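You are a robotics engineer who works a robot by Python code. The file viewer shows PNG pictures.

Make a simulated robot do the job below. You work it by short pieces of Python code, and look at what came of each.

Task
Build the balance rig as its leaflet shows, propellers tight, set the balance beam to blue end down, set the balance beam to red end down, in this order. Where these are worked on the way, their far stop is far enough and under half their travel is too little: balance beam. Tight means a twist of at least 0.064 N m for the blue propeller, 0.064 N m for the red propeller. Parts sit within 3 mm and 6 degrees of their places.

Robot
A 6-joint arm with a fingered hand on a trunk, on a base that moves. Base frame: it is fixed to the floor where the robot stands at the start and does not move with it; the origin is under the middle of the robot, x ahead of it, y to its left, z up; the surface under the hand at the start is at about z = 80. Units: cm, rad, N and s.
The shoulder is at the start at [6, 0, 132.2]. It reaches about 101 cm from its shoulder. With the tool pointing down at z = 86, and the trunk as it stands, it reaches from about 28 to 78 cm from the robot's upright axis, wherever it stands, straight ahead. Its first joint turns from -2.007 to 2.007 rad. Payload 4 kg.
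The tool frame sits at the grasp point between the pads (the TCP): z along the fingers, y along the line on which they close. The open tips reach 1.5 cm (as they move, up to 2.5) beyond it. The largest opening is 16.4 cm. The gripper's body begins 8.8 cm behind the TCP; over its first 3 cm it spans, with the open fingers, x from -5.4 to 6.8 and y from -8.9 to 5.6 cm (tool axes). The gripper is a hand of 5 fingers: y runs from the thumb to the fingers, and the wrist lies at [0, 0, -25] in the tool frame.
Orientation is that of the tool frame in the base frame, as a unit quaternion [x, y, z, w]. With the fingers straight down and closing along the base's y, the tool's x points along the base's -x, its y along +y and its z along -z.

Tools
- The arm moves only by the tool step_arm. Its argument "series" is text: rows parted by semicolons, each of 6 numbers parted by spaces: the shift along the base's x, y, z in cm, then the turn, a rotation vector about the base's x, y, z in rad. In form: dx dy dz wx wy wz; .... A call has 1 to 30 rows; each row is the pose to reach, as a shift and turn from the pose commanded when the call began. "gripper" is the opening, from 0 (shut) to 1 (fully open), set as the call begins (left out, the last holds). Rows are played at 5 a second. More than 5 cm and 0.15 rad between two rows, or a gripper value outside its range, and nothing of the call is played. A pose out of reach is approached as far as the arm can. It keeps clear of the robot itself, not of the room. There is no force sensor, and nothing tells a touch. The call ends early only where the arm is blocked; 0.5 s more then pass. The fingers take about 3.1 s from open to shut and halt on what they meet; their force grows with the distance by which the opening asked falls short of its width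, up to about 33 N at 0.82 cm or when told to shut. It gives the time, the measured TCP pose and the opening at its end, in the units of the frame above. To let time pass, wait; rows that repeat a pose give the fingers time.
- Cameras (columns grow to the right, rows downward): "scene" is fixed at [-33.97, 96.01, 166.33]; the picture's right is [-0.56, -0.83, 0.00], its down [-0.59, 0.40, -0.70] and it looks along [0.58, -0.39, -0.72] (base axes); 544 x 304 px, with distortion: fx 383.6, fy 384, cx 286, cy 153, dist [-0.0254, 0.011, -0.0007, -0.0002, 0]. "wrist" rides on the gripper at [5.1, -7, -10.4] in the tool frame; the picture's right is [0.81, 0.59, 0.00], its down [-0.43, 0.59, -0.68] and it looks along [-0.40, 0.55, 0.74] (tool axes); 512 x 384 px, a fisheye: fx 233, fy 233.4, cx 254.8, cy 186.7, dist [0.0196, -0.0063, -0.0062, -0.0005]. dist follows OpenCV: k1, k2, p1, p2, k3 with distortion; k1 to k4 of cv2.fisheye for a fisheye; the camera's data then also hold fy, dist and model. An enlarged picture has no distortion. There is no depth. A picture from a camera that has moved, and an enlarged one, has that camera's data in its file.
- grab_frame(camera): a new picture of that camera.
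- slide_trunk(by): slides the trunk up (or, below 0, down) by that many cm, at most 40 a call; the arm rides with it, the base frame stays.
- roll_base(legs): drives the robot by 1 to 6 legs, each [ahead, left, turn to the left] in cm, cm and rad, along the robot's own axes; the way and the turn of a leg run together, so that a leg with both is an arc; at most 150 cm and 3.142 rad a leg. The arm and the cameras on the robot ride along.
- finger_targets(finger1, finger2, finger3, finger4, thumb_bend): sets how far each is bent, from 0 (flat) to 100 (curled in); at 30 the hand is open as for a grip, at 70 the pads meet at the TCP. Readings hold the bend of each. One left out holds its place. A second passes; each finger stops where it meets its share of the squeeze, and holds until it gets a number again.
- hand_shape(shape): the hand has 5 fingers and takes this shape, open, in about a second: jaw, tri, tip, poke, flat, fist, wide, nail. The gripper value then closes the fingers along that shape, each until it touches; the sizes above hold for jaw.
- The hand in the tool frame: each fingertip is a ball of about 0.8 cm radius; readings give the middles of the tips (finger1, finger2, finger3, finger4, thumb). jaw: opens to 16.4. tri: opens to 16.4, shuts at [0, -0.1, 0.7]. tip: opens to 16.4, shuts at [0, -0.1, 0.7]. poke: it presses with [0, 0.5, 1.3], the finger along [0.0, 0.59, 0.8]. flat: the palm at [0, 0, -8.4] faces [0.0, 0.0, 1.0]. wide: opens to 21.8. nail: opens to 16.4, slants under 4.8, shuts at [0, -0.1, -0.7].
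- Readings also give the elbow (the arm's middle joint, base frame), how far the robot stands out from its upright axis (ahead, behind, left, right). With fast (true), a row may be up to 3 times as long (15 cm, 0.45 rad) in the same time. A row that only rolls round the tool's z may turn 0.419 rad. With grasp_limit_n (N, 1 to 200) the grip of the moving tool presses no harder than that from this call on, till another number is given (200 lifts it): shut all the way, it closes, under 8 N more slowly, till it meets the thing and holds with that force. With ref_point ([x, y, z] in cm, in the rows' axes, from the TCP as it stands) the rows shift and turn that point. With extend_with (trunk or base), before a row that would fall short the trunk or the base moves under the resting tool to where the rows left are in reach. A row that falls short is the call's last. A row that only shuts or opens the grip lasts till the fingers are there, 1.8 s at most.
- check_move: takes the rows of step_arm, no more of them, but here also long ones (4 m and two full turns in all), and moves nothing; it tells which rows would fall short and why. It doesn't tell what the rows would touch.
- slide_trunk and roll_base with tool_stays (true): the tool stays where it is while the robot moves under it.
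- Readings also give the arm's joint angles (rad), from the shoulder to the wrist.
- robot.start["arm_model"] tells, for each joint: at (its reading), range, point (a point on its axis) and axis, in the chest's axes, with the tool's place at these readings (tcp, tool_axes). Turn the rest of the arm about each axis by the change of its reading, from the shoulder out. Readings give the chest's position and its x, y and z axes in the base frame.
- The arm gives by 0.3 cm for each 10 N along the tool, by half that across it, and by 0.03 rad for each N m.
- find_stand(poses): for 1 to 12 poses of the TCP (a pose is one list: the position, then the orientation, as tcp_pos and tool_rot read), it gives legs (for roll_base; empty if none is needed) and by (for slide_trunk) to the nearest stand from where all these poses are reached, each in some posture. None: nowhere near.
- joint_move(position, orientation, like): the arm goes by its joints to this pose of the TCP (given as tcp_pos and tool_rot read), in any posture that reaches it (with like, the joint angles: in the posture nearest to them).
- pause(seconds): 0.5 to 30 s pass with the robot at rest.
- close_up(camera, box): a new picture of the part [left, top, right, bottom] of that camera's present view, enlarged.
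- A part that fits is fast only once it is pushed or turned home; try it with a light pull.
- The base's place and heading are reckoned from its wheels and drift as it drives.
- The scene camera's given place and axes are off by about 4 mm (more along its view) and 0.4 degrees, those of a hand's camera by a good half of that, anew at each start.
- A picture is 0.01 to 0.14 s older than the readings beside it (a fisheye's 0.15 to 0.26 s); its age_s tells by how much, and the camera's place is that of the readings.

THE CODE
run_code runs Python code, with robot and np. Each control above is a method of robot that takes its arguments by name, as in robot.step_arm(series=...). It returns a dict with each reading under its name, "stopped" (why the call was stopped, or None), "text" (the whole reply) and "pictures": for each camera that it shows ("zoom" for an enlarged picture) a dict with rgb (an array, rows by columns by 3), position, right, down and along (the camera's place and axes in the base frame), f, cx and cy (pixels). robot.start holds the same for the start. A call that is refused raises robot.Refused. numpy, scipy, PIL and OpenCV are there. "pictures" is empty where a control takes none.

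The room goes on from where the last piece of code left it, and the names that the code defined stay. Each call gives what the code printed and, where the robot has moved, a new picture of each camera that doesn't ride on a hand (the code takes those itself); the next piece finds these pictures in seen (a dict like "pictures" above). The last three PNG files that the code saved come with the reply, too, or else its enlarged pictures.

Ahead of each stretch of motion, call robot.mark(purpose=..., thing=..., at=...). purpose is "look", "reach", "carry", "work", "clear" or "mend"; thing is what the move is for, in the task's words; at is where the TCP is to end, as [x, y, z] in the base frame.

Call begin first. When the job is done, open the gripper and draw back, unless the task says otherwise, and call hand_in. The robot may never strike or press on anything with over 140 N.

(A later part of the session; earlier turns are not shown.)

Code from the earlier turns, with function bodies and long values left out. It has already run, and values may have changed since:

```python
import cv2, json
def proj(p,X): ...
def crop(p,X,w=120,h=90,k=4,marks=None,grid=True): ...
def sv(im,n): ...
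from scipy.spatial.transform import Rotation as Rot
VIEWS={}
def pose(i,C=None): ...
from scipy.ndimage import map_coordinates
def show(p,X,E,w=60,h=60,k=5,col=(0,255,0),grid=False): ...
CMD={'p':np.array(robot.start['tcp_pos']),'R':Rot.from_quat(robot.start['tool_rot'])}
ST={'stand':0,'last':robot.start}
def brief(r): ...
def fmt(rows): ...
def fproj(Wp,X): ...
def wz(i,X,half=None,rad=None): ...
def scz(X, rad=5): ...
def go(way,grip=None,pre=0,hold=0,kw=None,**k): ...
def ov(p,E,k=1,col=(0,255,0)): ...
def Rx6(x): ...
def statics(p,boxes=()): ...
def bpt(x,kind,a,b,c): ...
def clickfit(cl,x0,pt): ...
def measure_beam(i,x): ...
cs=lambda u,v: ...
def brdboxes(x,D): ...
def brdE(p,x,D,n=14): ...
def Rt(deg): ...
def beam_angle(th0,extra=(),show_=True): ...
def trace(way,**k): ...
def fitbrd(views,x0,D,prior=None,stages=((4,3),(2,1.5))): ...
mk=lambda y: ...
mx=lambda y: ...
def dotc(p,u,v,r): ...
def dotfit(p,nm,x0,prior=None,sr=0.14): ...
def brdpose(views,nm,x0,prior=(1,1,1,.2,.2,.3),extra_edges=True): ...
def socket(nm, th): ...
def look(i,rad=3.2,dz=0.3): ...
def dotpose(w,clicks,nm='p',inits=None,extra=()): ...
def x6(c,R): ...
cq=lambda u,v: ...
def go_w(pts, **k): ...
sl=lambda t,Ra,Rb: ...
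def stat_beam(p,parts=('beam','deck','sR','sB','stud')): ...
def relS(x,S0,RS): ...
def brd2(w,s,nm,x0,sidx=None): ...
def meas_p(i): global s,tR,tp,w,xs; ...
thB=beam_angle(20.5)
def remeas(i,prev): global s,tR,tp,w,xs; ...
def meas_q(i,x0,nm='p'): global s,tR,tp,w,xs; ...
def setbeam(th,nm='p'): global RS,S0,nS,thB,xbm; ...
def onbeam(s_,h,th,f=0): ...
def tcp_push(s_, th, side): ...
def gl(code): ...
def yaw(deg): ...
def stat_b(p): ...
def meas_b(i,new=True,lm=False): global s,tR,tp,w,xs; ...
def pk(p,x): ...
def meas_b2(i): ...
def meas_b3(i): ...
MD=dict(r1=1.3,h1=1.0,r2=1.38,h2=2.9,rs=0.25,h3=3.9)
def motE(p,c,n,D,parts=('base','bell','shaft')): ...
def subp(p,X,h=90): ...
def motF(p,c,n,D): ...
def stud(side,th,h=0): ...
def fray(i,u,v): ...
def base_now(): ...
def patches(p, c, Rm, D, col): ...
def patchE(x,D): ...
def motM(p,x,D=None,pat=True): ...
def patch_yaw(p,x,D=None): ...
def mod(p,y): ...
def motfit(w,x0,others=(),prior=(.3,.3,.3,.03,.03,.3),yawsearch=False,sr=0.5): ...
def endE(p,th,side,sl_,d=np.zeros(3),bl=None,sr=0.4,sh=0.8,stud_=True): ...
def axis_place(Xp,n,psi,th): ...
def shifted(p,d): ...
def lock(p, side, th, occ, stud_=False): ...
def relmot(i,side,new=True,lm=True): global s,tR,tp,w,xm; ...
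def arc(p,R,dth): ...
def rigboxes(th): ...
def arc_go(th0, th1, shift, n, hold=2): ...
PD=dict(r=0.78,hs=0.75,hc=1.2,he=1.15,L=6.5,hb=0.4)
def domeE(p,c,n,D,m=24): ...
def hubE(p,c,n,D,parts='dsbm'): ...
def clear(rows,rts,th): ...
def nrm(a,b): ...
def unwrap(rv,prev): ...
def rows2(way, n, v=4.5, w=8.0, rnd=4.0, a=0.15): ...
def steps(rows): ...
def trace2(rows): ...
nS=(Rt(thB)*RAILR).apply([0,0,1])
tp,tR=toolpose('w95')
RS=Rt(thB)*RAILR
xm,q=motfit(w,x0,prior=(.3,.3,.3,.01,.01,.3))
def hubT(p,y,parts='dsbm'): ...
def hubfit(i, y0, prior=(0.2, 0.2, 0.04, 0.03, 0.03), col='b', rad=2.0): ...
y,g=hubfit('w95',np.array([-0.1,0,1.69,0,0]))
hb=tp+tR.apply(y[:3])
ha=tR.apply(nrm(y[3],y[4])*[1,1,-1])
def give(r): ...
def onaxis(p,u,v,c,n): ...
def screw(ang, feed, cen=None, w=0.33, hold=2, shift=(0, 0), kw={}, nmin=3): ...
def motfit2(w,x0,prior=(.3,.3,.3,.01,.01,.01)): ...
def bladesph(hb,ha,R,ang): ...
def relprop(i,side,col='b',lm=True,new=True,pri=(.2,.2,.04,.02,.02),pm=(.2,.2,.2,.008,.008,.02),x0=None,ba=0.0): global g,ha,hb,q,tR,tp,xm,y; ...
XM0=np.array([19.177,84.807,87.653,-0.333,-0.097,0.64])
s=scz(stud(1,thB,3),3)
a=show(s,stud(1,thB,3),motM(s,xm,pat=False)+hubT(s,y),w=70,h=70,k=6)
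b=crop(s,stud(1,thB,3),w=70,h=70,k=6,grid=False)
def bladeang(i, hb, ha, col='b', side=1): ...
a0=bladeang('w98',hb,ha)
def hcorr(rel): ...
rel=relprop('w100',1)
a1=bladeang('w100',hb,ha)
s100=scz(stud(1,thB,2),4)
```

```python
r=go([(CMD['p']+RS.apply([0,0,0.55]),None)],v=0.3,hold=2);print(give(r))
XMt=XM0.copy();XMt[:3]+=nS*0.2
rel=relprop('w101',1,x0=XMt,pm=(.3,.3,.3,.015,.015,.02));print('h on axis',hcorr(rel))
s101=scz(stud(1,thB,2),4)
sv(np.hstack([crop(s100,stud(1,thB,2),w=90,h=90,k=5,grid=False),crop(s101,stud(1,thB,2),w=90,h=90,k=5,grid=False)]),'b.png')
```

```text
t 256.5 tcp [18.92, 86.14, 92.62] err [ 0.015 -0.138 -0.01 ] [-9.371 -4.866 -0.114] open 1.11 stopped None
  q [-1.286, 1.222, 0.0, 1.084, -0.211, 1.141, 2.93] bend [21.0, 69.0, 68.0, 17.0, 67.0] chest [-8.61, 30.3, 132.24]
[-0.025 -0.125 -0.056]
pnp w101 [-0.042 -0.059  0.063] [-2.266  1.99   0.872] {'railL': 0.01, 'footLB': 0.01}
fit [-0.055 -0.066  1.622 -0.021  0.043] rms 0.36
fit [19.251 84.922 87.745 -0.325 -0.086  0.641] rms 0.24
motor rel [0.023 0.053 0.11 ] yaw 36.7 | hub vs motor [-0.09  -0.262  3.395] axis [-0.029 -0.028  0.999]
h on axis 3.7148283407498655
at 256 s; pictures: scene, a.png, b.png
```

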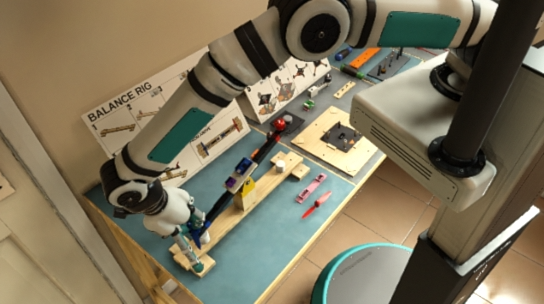

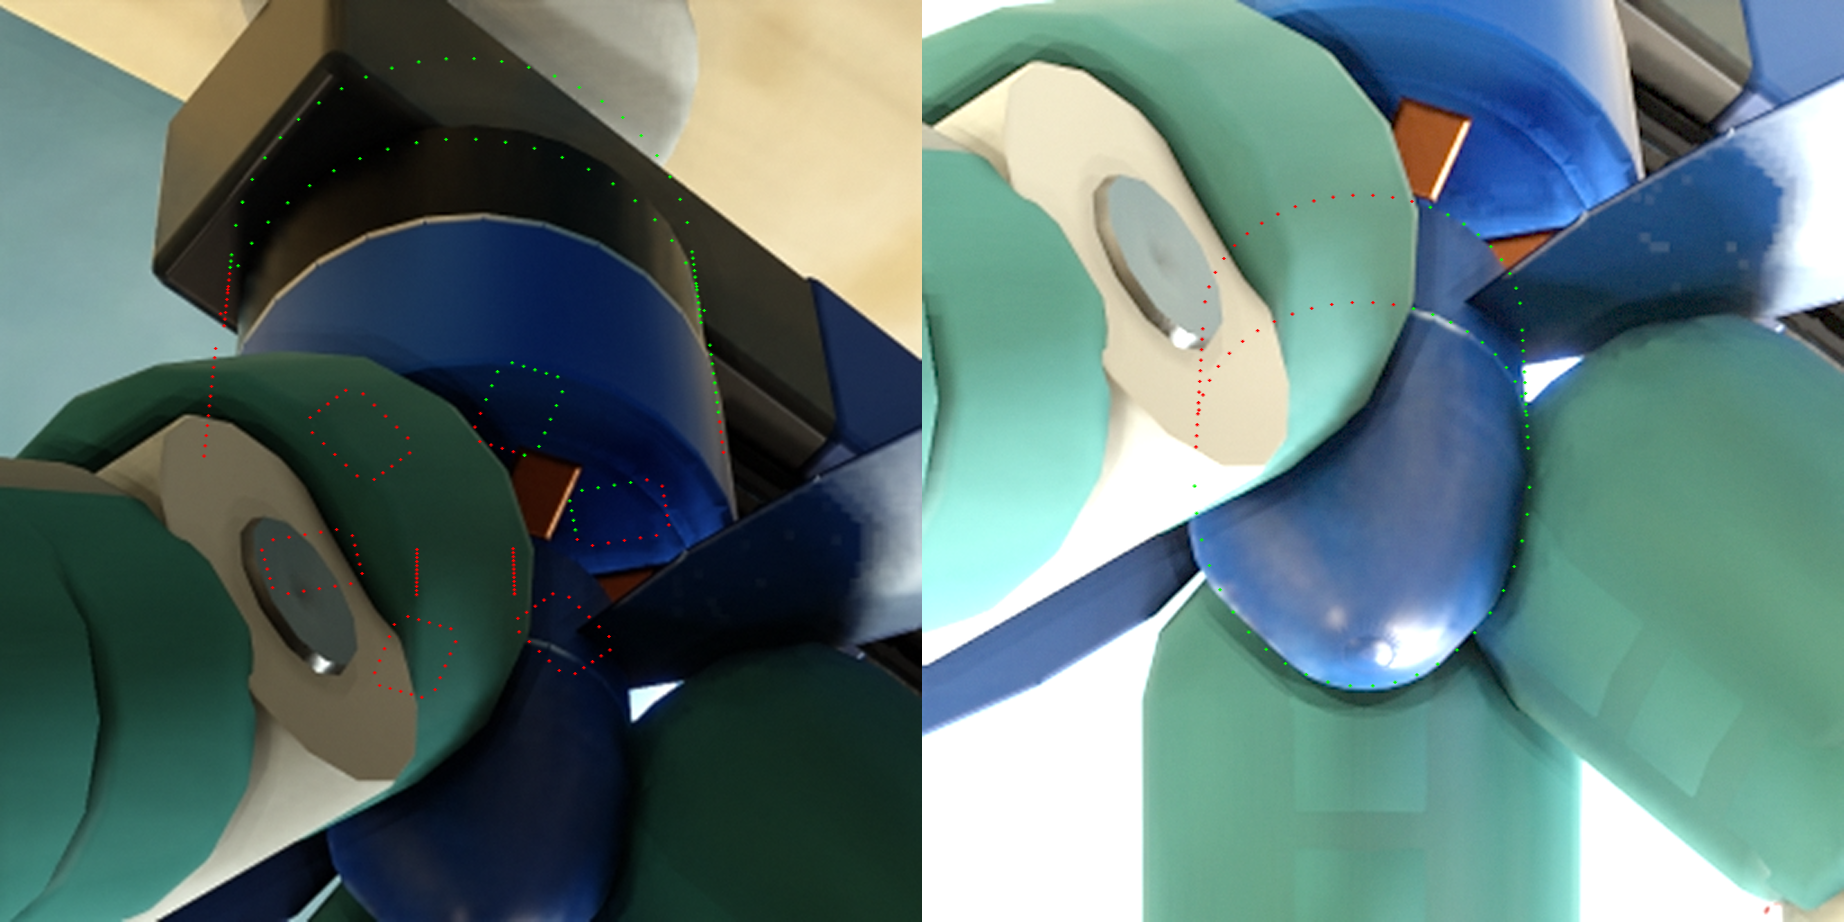

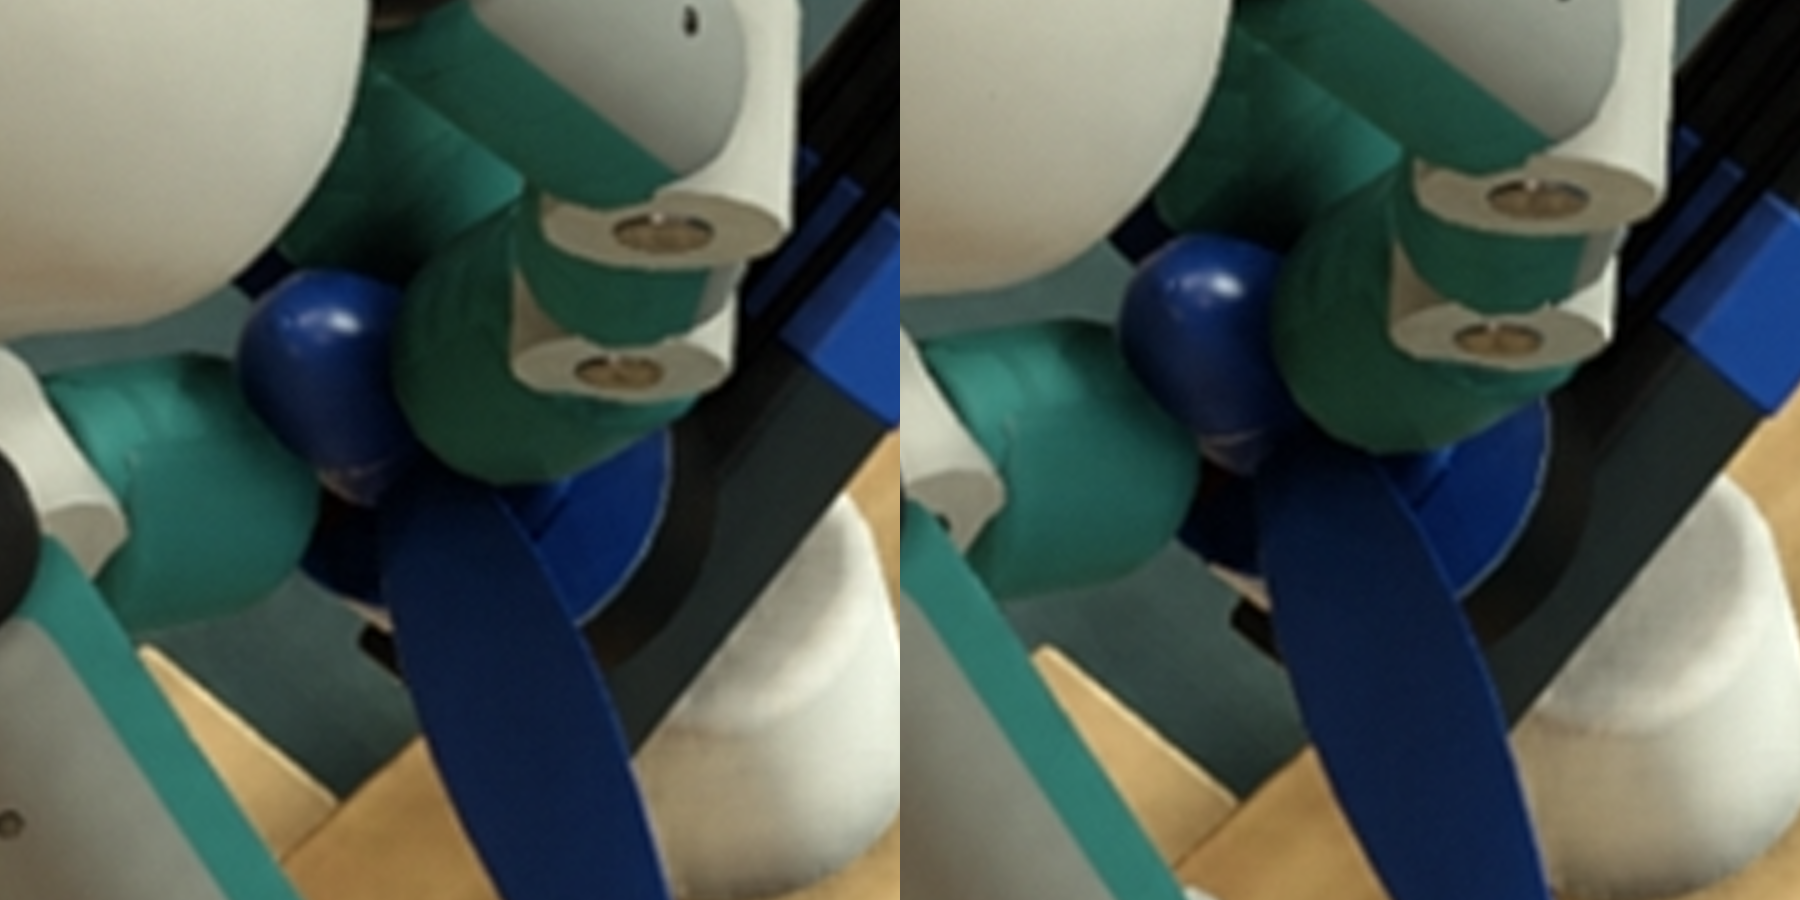

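```python
r=go([(CMD['p']+RS.apply([0,0,-0.47]),None)],v=0.3,hold=0);print(give(r))
def unwind(ang,up,end,cen=(0,0),grip=0.15,hold=2,w=0.40,lead=3):
    # open, rise by up, roll back by ang, come down to the height end (both over the present one)
    R0=CMD['R'];z=R0.apply([0,0,1]);n=int(np.ceil(abs(ang)/w*1.15));t=np.arange(1,n+1)/n;a=0.13 if n>6 else 0.25
    s=np.where(t<a,t**2/(2*a),np.where(t>1-a,1-a-(1-t)**2/(2*a),t-a/2))/(1-a);s=np.r_[np.zeros(lead),s,1];N=len(s)
    hs=np.interp(np.arange(N),[0,1,lead,lead+1,N-4,N-1],[0,0.1*up,0.85*up,up,up,end]);sh=R0.apply([*cen,0])
    rows=np.array([np.r_[-z*h+sh*min(1,j/4),-z*ang*u] for j,(h,u) in enumerate(zip(hs,s))]);rows=np.vstack([rows]+[rows[-1:]]*hold)
    c=robot.check_move(series=fmt(rows));assert c['text'].startswith('every row'),c['text']
    r=robot.step_arm(series=fmt(rows),gripper=grip)
    CMD['p']=CMD['p']+rows[-1,:3];CMD['R']=Rot.from_rotvec(rows[-1,3:])*R0;brief(r);print('give',give(r),r['fingertips'])
    if r['stopped']: print(r['text'])
    return r
r=unwind(5.85,1.15,0.62,cen=(-0.055,-0.09))
y=np.array([0,0,2.2,-0.01,0.03])
rel=relprop('w102',1,pri=(.2,.2,.2,.01,.01));print('h on axis',hcorr(rel),'hub in hand',y)
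sv(cv2.resize(VIEWS['w102']['rgb'],None,fx=2,fy=2,interpolation=cv2.INTER_CUBIC),'b.png')
```

```text
t 257.3 tcp [19.09, 86.28, 92.26] err [0.139 0.155 0.072] [-9.371 -4.866 -0.114] open 1.11 stopped None
  q [-1.285, 1.229, 0.0, 1.082, -0.213, 1.138, 2.93] bend [21.0, 69.0, 68.0, 17.0, 67.0] chest [-8.62, 30.32, 132.24]
[0.178 0.077 0.104]
t 262.9 tcp [18.91, 86.36, 92.74] err [ 0.078 -0.048  0.003] [-11.112  -1.522  -2.731] open 2.49 stopped None
  q [-1.285, 1.225, 0.0, 1.075, -0.208, 1.15, -2.927] bend [0.0, 64.0, 64.0, 0.0, 64.0] chest [-8.62, 30.32, 132.24]
give [ 0.06  -0.066 -0.02 ] [[11.18, -3.71, -1.02], [1.28, 1.64, 0.56], [-1.22, 1.69, 0.55], [-11.14, -3.59, -0.88], [0.02, -1.97, 0.7]]
pnp w102 [-0.069 -0.081  0.022] [-2.682  2.532  0.435] {'railL': 0.0, 'footLB': 0.01}
fit [-0.119 -0.114  2.225 -0.011  0.025] rms 0.4
fit [19.174 84.812 87.736 -0.333 -0.097  0.64 ] rms 0.12
motor rel [-0.082 -0.022  0.074] yaw 36.7 | hub vs motor [0.037 0.012 3.023] axis [-0.02  -0.001  1.   ]
h on axis 2.9668391371486704 hub in hand [-0.119 -0.114  2.225 -0.011  0.025]
at 263 s; pictures: scene, a.png, b.png
```

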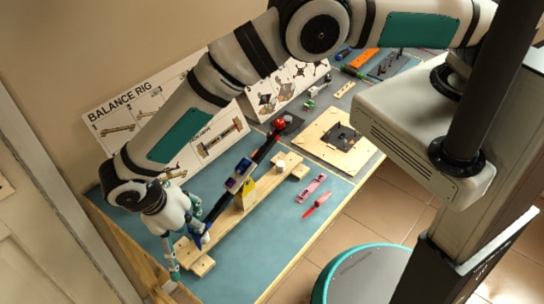

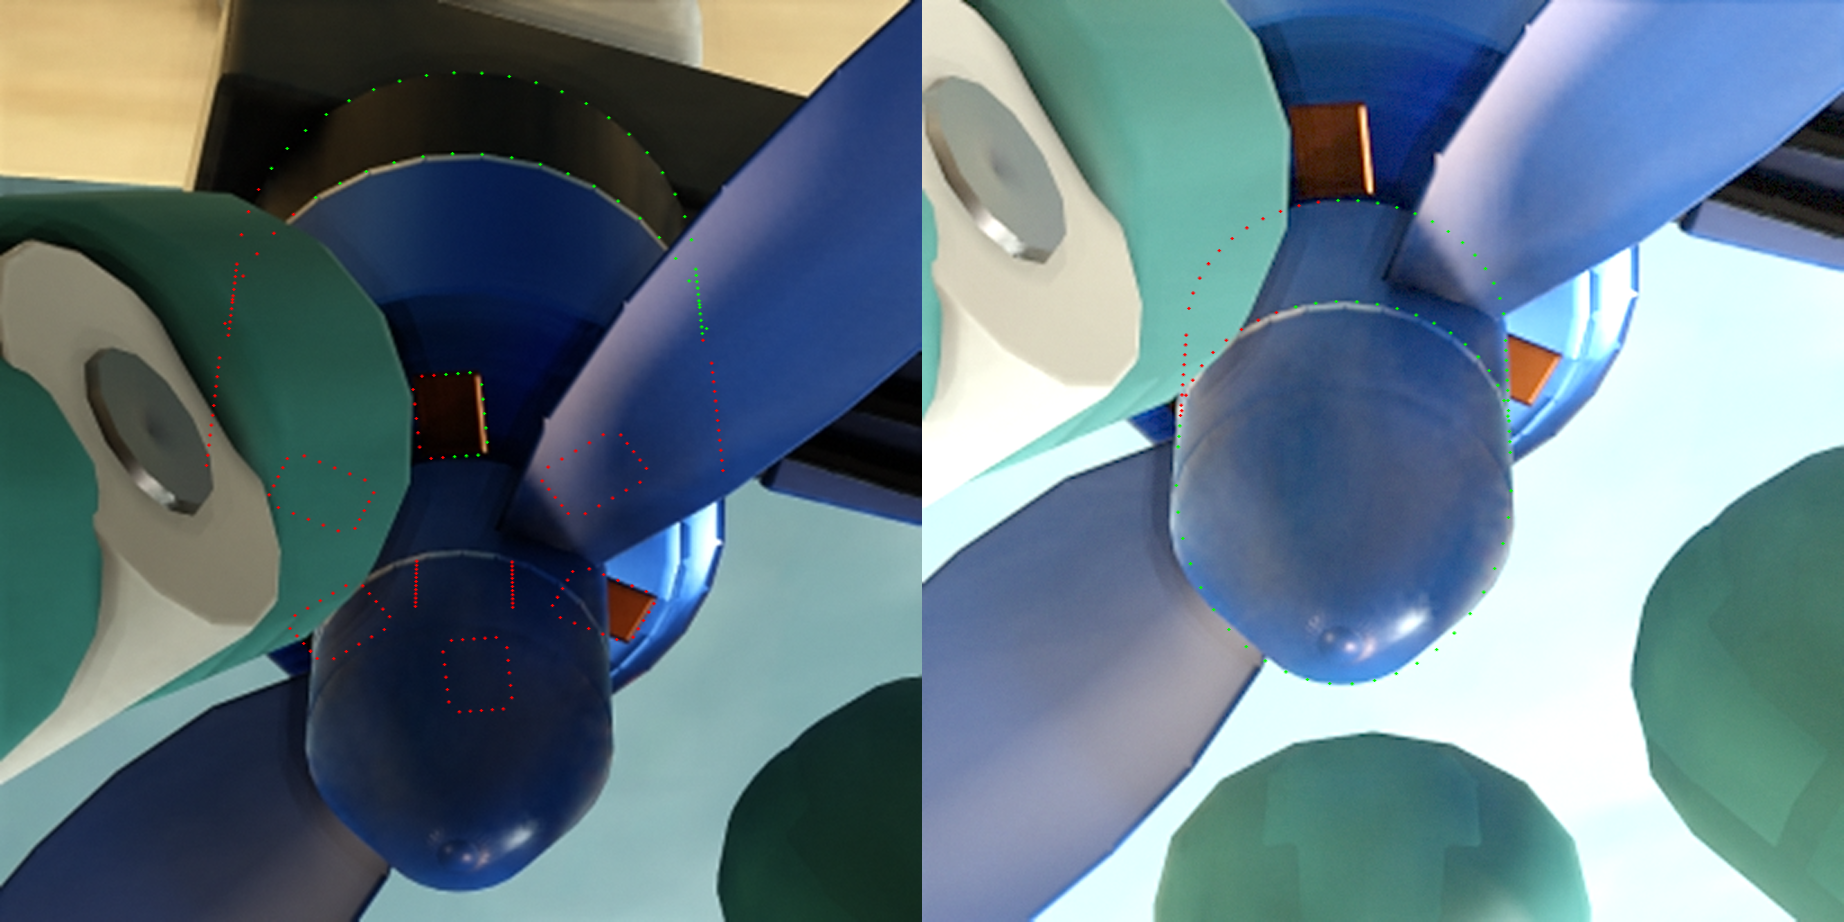

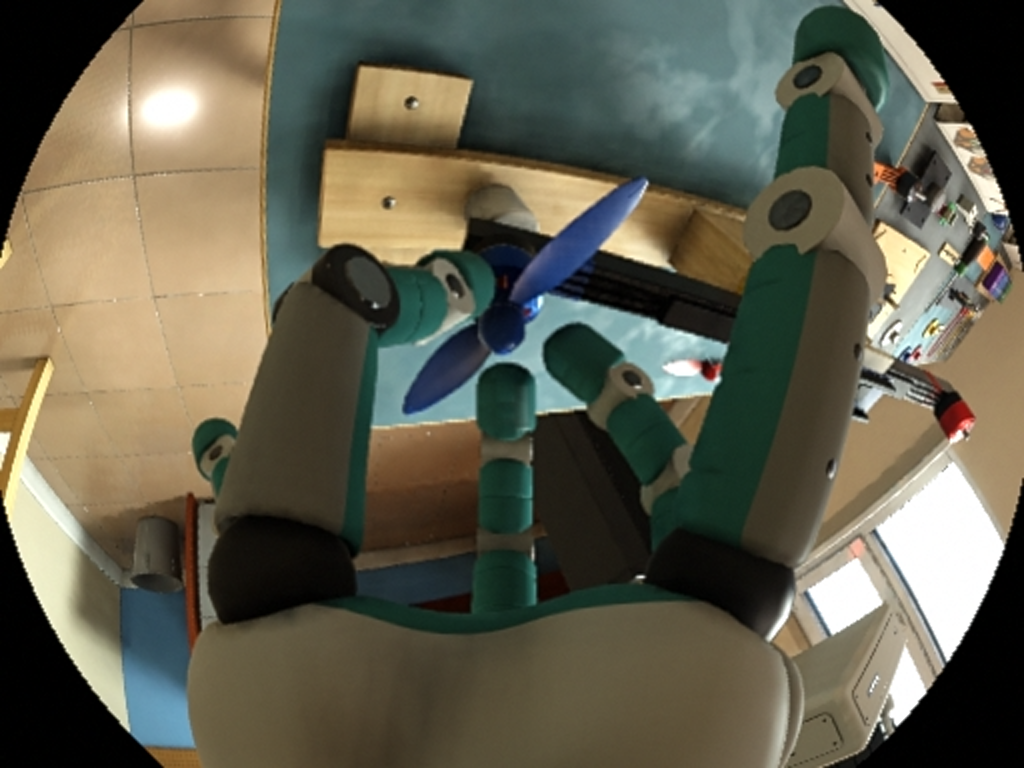

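```python
im=g['rgb'].astype(float);m=~((im[...,1]>205)&(im[...,0]>150))
e1=tR.apply([1,0,0]);cdir=np.array(g['position'])-hb;cdir-=ha*(cdir@ha);cdir/=np.linalg.norm(cdir);sd=np.cross(ha,cdir)
mf=cv2.GaussianBlur(m.astype(np.float32),(0,0),0.8)
for h in np.arange(1.0,2.15,0.1):
    o=[]
    for sg in(1,-1):
        t=np.linspace(0,np.pi/2,30)[:,None];dirs=np.cos(t)*sg*sd-np.sin(t)*cdir
        for r_ in np.arange(0.2,1.0,0.005):
            U=proj(g,hb+ha*h+r_*dirs)
            if map_coordinates(mf,[U[:,1],U[:,0]],order=1).min()<0.5: break
        o.append(round(r_,3))
    print(round(h,2),o)
```

```text
1.0 [np.float64(0.995), np.float64(0.745)]
1.1 [np.float64(0.995), np.float64(0.745)]
1.2 [np.float64(0.995), np.float64(0.74)]
1.3 [np.float64(0.94), np.float64(0.66)]
1.4 [np.float64(0.845), np.float64(0.585)]
1.5 [np.float64(0.765), np.float64(0.515)]
1.6 [np.float64(0.68), np.float64(0.445)]
1.7 [np.float64(0.605), np.float64(0.38)]
1.8 [np.float64(0.53), np.float64(0.315)]
1.9 [np.float64(0.455), np.float64(0.245)]
2.0 [np.float64(0.38), np.float64(0.2)]
2.1 [np.float64(0.29), np.float64(0.23)]
at 263 s; pictures: none, as the robot has not moved
```

```python
def bladeang(i,hb,ha,col='b',a0=None):
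    # azimuth (tool axes) of the blade seen on the camera's right; found on a ring of the wrist picture
    pos,R=pose(i);W_=dict(position=pos,right=R[:,0],down=R[:,1],along=R[:,2]);im=VIEWS[i]['rgb'].astype(np.float32)
    A=np.arange(-90,90,0.25);sc=np.zeros(len(A))
    for r_ in(4.5,5.0,5.5,5.9):
        X=hb+ha*0.43+r_*tR.apply(np.c_[np.cos(np.radians(A)),np.sin(np.radians(A)),0*A]);U=np.array([fproj(W_,x)[0] for x in X])
        v=np.stack([map_coordinates(im[...,c],[U[:,1],U[:,0]],order=1) for c in range(3)],-1)+8
        sc+=np.clip((v[:,2]/v[:,1]-1.1)*4,0,1) if col=='b' else np.clip((v[:,0]/v[:,1]-1.45)*3,0,1)
    k=np.convolve(sc,np.hanning(51),'same');j=k.argmax();lo,hi=max(j-40,0),j+41
    return round(float((A[lo:hi]*sc[lo:hi]).sum()/sc[lo:hi].sum()),1),round(float(sc[j]),1)
print('blade',bladeang('w102',hb,ha))
d=RS.apply([0,0,-0.14])+CMD['R'].apply([-0.06,-0.04,0])
r=robot.step_arm(series=fmt(np.array([np.r_[d,0,0,0]]*4)),gripper=0.0,grasp_limit_n=12);CMD['p']=CMD['p']+d;brief(r);print(give(r),r['fingertips'])
rel=relprop('w103',1,pri=(.2,.2,.2,.01,.01),ba=-0.28);print('h on axis',hcorr(rel),'hub in hand',y,'blade',bladeang('w103',hb,ha))
```

```text
blade (-15.1, 4.0)
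t 264.2 tcp [18.84, 86.49, 92.57] err [ 0.033  0.071 -0.012] [-11.112  -1.522  -2.731] open 1.16 stopped None
  q [-1.285, 1.23, 0.0, 1.068, -0.206, 1.152, -2.927] bend [11.0, 68.0, 68.0, 10.0, 68.0] chest [-8.61, 30.31, 132.23]
[0.052 0.059 0.009] [[10.7, -3.46, -0.6], [0.86, 1.0, 0.52], [-0.8, 1.11, 0.62], [-10.83, -3.51, -0.71], [-0.02, -1.12, 0.6]]
pnp w103 [-0.102 -0.108 -0.015] [-0.319  4.713 -1.026] {'oh1': 0.0, 'oh2': 0.01, 'footLB': 0.01}
fit [-0.073  0.001  2.204 -0.014  0.023] rms 0.32
fit [19.184 84.766 87.646 -0.336 -0.095  0.641] rms 0.12
motor rel [-0.086 -0.035 -0.027] yaw 36.7 | hub vs motor [0.028 0.013 3.009] axis [-0.018 -0.001  1.   ]
h on axis 2.9673340505517207 hub in hand [-0.073  0.001  2.204 -0.014  0.023] blade (-15.3, 4.0)
at 264 s; pictures: scene, a.png
```

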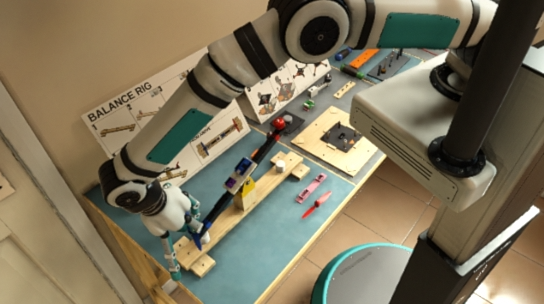

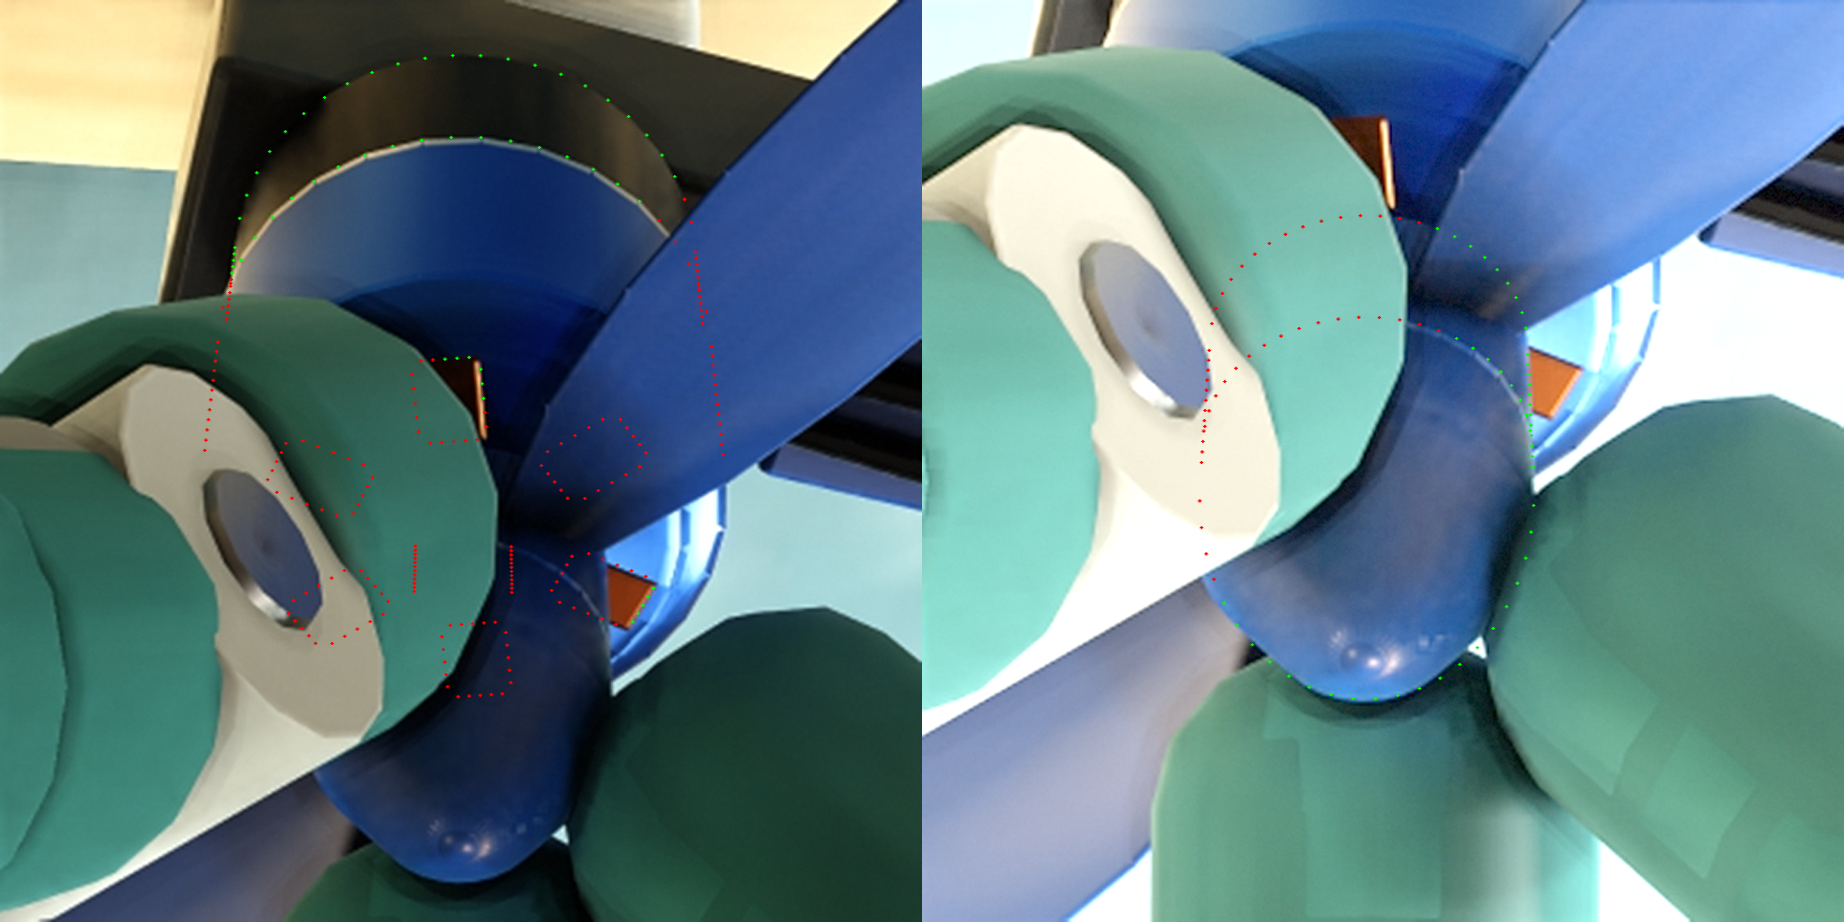

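```python
r=screw(5.85,0.12,cen=[-0.05,0.0],w=0.38)
rel=relprop('w104',1,pri=(.2,.2,.2,.01,.01),ba=-0.28);print('h on axis',hcorr(rel),'hub in hand',y,'blade',bladeang('w104',hb,ha))
sv(cv2.resize(VIEWS['w104']['rgb'],None,fx=2,fy=2,interpolation=cv2.INTER_CUBIC),'b.png')
```

```text
t 268.4 tcp [18.8, 86.55, 92.42] err [-0.022  0.15  -0.042] [-7.406 -1.214 -2.657] open 1.12 stopped None
  q [-1.286, 1.23, 0.0, 1.07, -0.208, 1.148, 2.927] bend [15.0, 68.0, 68.0, 12.0, 67.0] chest [-8.62, 30.29, 132.24]
give [0.022 0.156 0.011] [[10.3, -3.44, -0.32], [0.86, 1.0, 0.52], [-0.8, 1.11, 0.62], [-10.49, -3.4, -0.37], [-0.04, -1.2, 0.57]]
pnp w104 [-0.034 -0.115 -0.018] [-2.951  1.705  1.117] {'railL': 0.02, 'footLB': 0.02}
fit [-0.097  0.092  2.38  -0.014  0.022] rms 0.32
fit [19.146 84.728 87.632 -0.336 -0.098  0.639] rms 0.13
motor rel [-0.133 -0.054 -0.049] yaw 36.6 | hub vs motor [-0.012 -0.003  2.958] axis [-0.015 -0.006  1.   ]
h on axis 2.9741351898793407 hub in hand [-0.097  0.092  2.38  -0.014  0.022] blade (-20.2, 2.5)
at 268 s; pictures: scene, a.png, b.png
```

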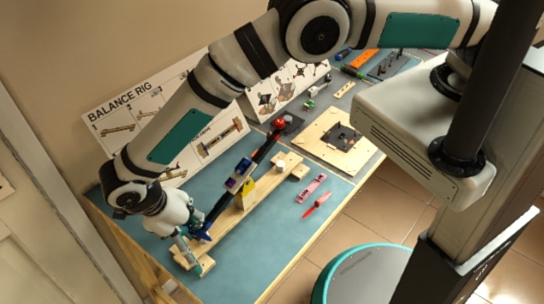

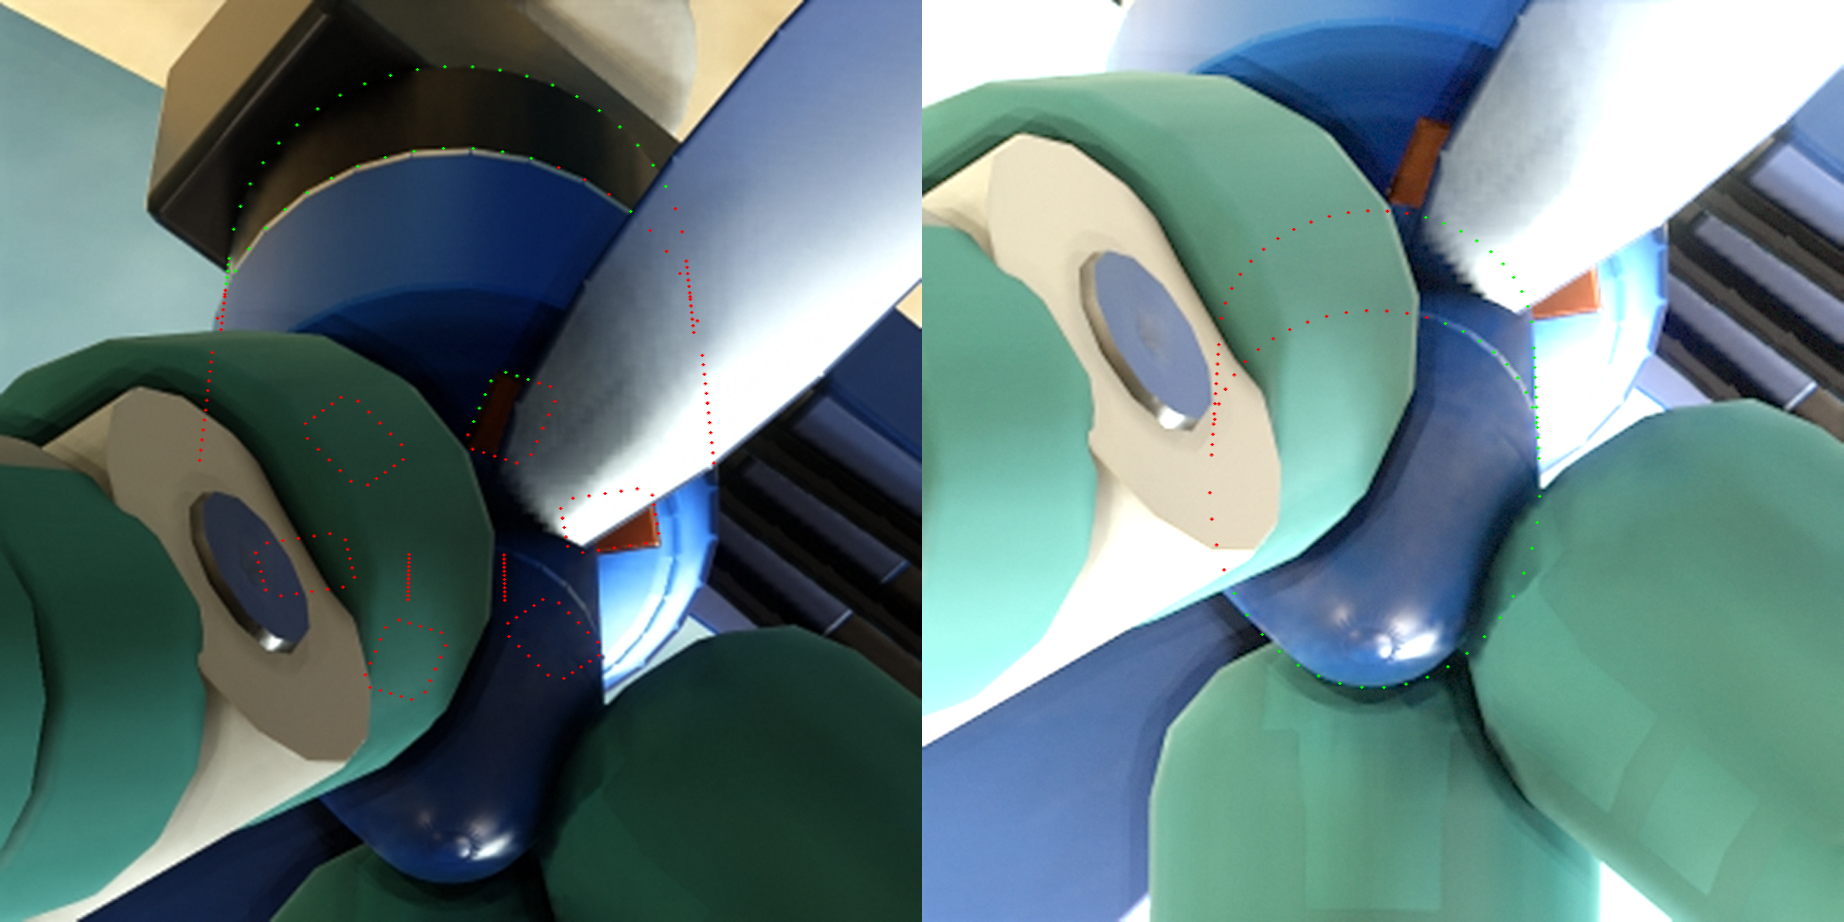

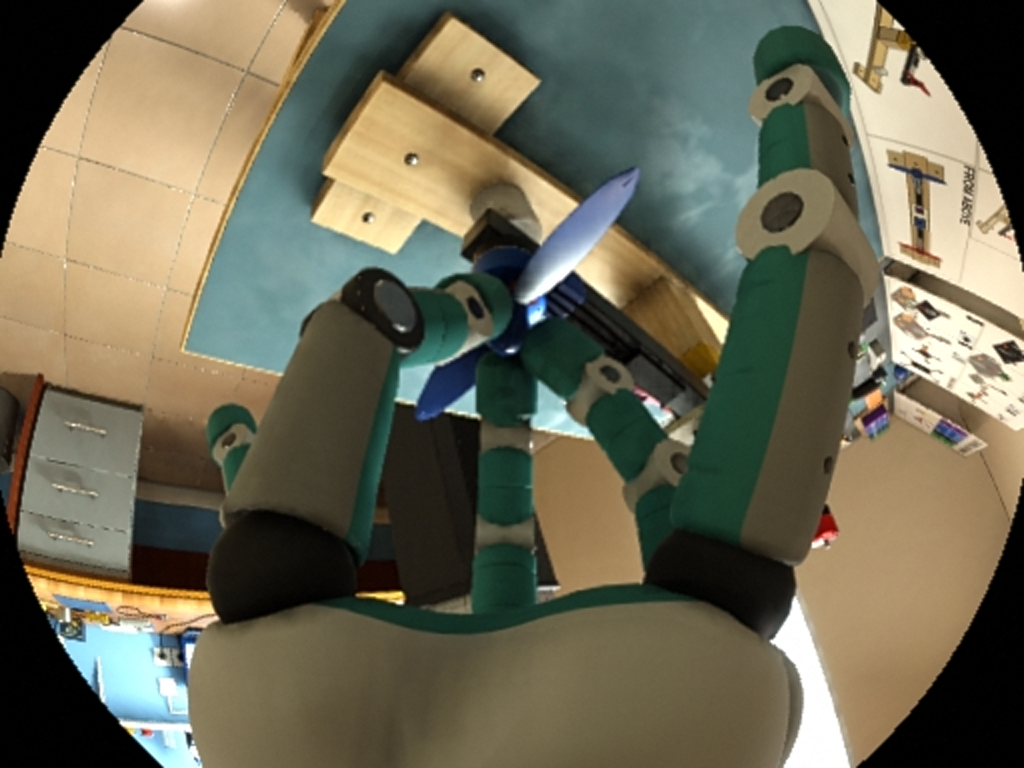

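```python
def gam(im,g_=0.55,k=1.3): return np.clip(255*(im/255.)**g_*k,0,255).astype(np.uint8)
z=wz('w104',xm[:3]+nS*3.2,half=42)
z2=dict(z);z2['rgb']=gam(z['rgb'],0.5,1.2)
n=Rx6(xm).apply([0,0,1])
a=ov(z2,patchE(xm,MD),2,col=(255,255,0))
for h,col in((2.97,(0,255,0)),(2.89,(255,0,255))):
    for e in hubE(z,xm[:3]+n*h,n,PD,'bm'):
        for u in proj(z,e): cv2.circle(a,(int((u[0]*2+.5)*16),int((u[1]*2+.5)*16)),16,col,-1,cv2.LINE_AA,4)
sv(a,'a.png');sv(ov(z2,[],2),'b.png')
s104=scz(stud(1,thB,2),4)
sv(np.hstack([gam(crop(s100,stud(1,thB,3),w=60,h=60,k=7,grid=False),.7,1.2),gam(crop(s104,stud(1,thB,3),w=60,h=60,k=7,grid=False),.7,1.2)]),'c.png')
```

```text
at 268 s; pictures: a.png, b.png, c.png
```

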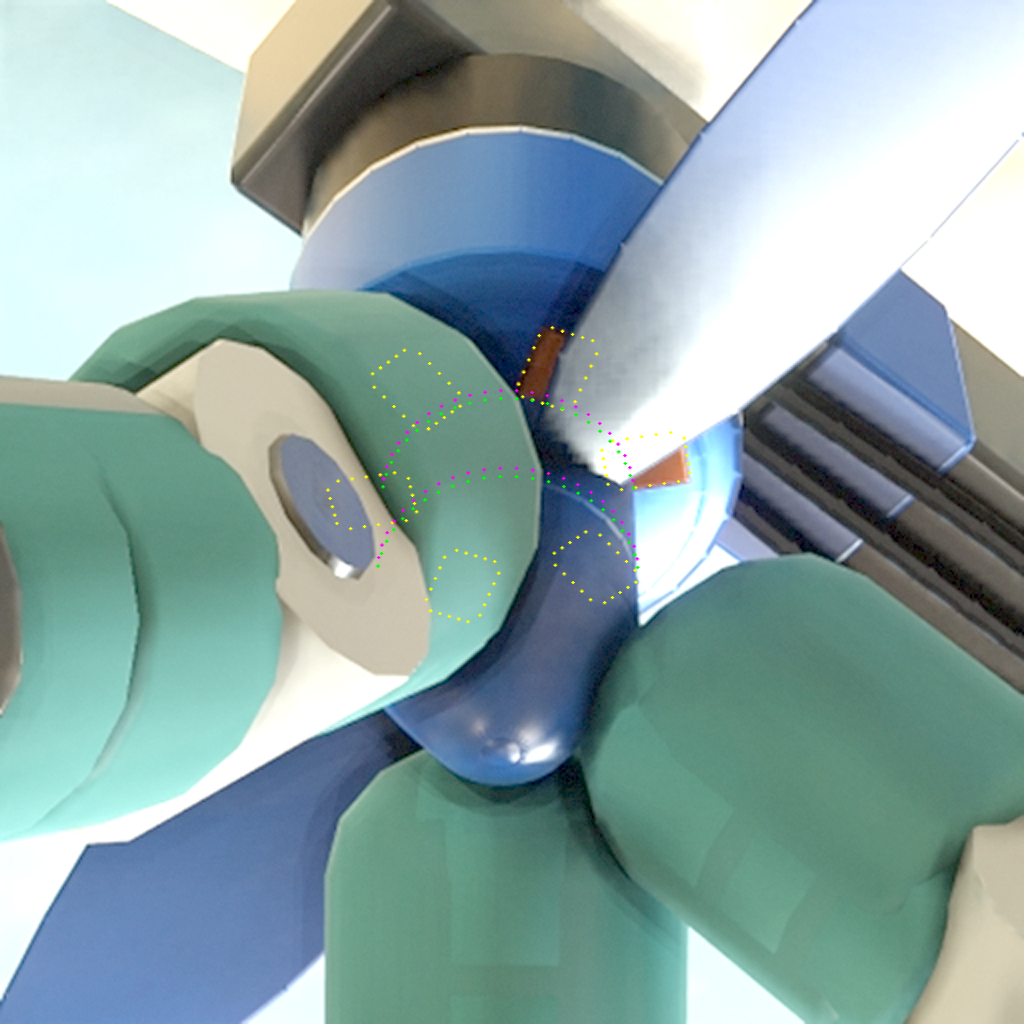

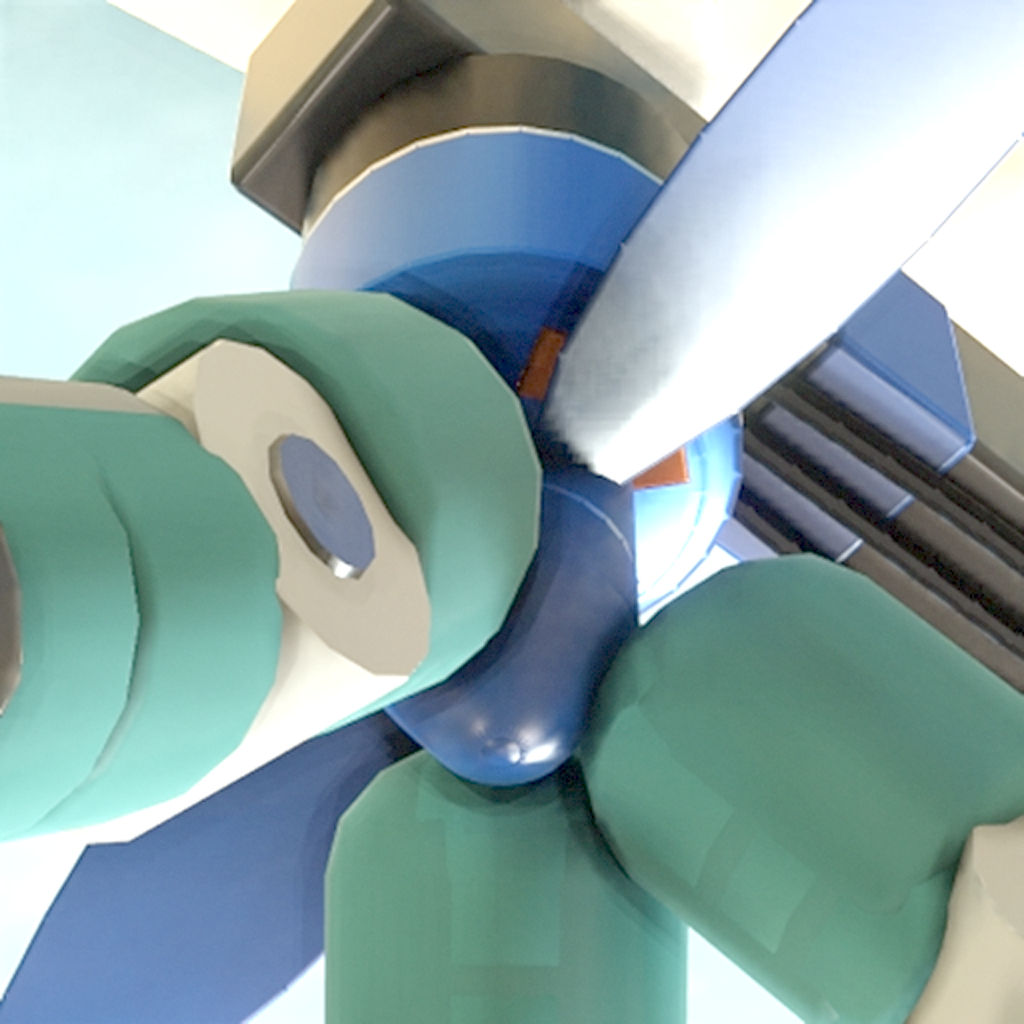

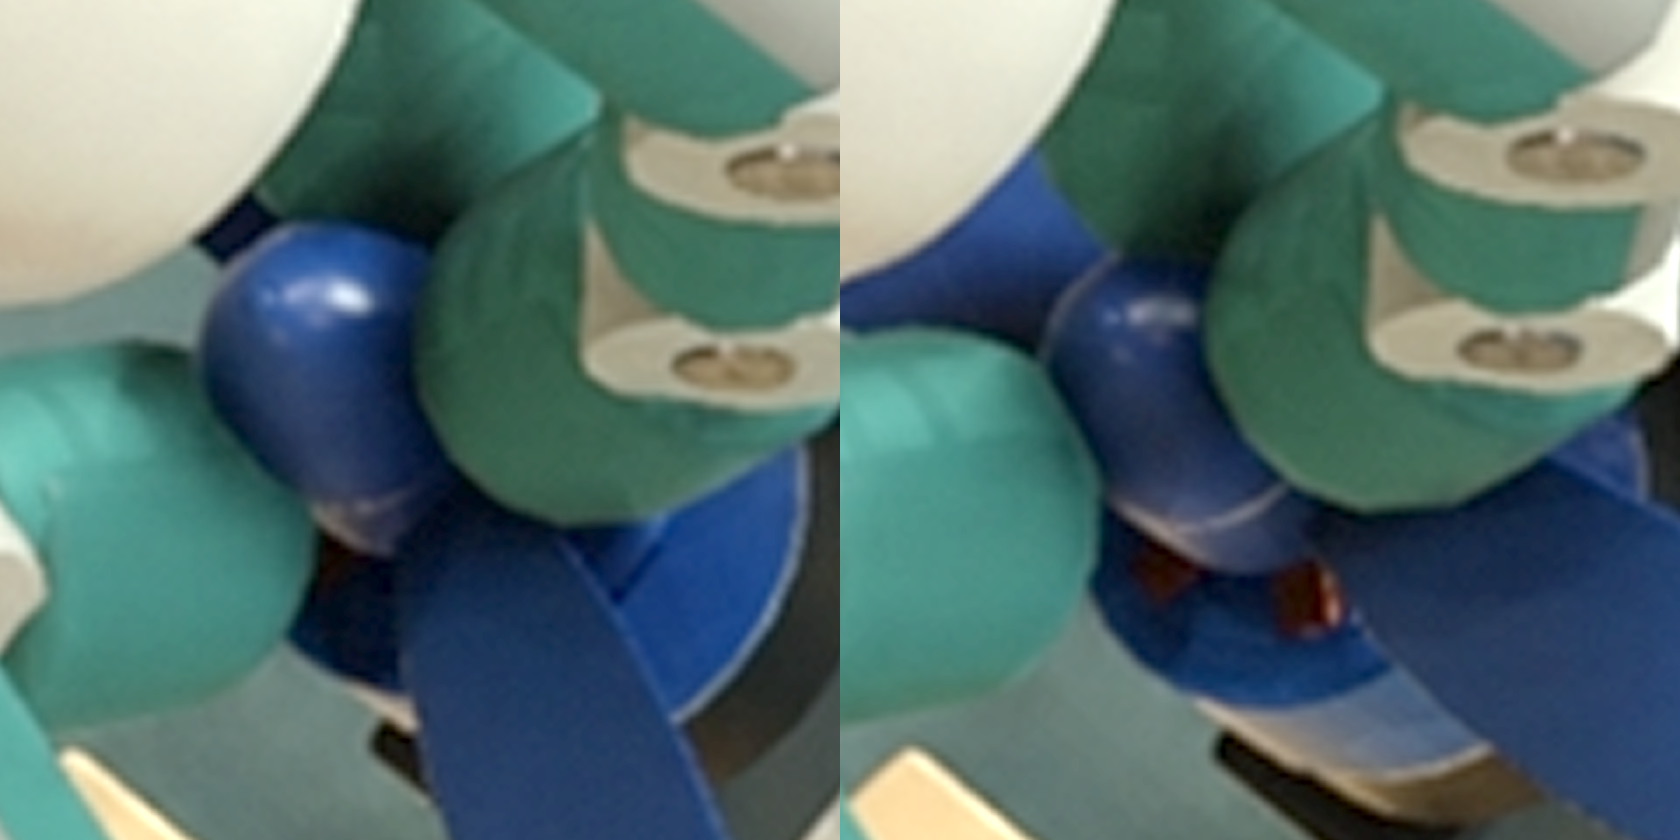

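```python
n=Rx6(XM0).apply([0,0,1]);Xc=stud(1,thB,3)
def ringpts(c,n,r_,m=72):
    e1=np.cross(n,[1,0,0]);e1/=np.linalg.norm(e1);e2=np.cross(n,e1);t=np.linspace(0,2*np.pi,m)[:,None];return c+r_*(np.cos(t)*e1+np.sin(t)*e2)
o=[]
for s_ in(s100,s104):
    s2=dict(s_);s2['rgb']=gam(s_['rgb'],.7,1.3)
    o.append(show(s2,Xc,[ringpts(XM0[:3]+n*(2.97+.77),n,.737,30),ringpts(XM0[:3]+n*MD['h1'],n,MD['r2'],50)],w=50,h=55,k=9))
sv(np.hstack(o),'a.png')
print(RS.inv().apply(np.array(s104['position'])-Xc),RS.inv().apply(np.array(z['position'])-Xc))
```

```text
[-47.897  -2.328  79.914] [ 6.989  5.88  12.995]
at 268 s; pictures: a.png
```

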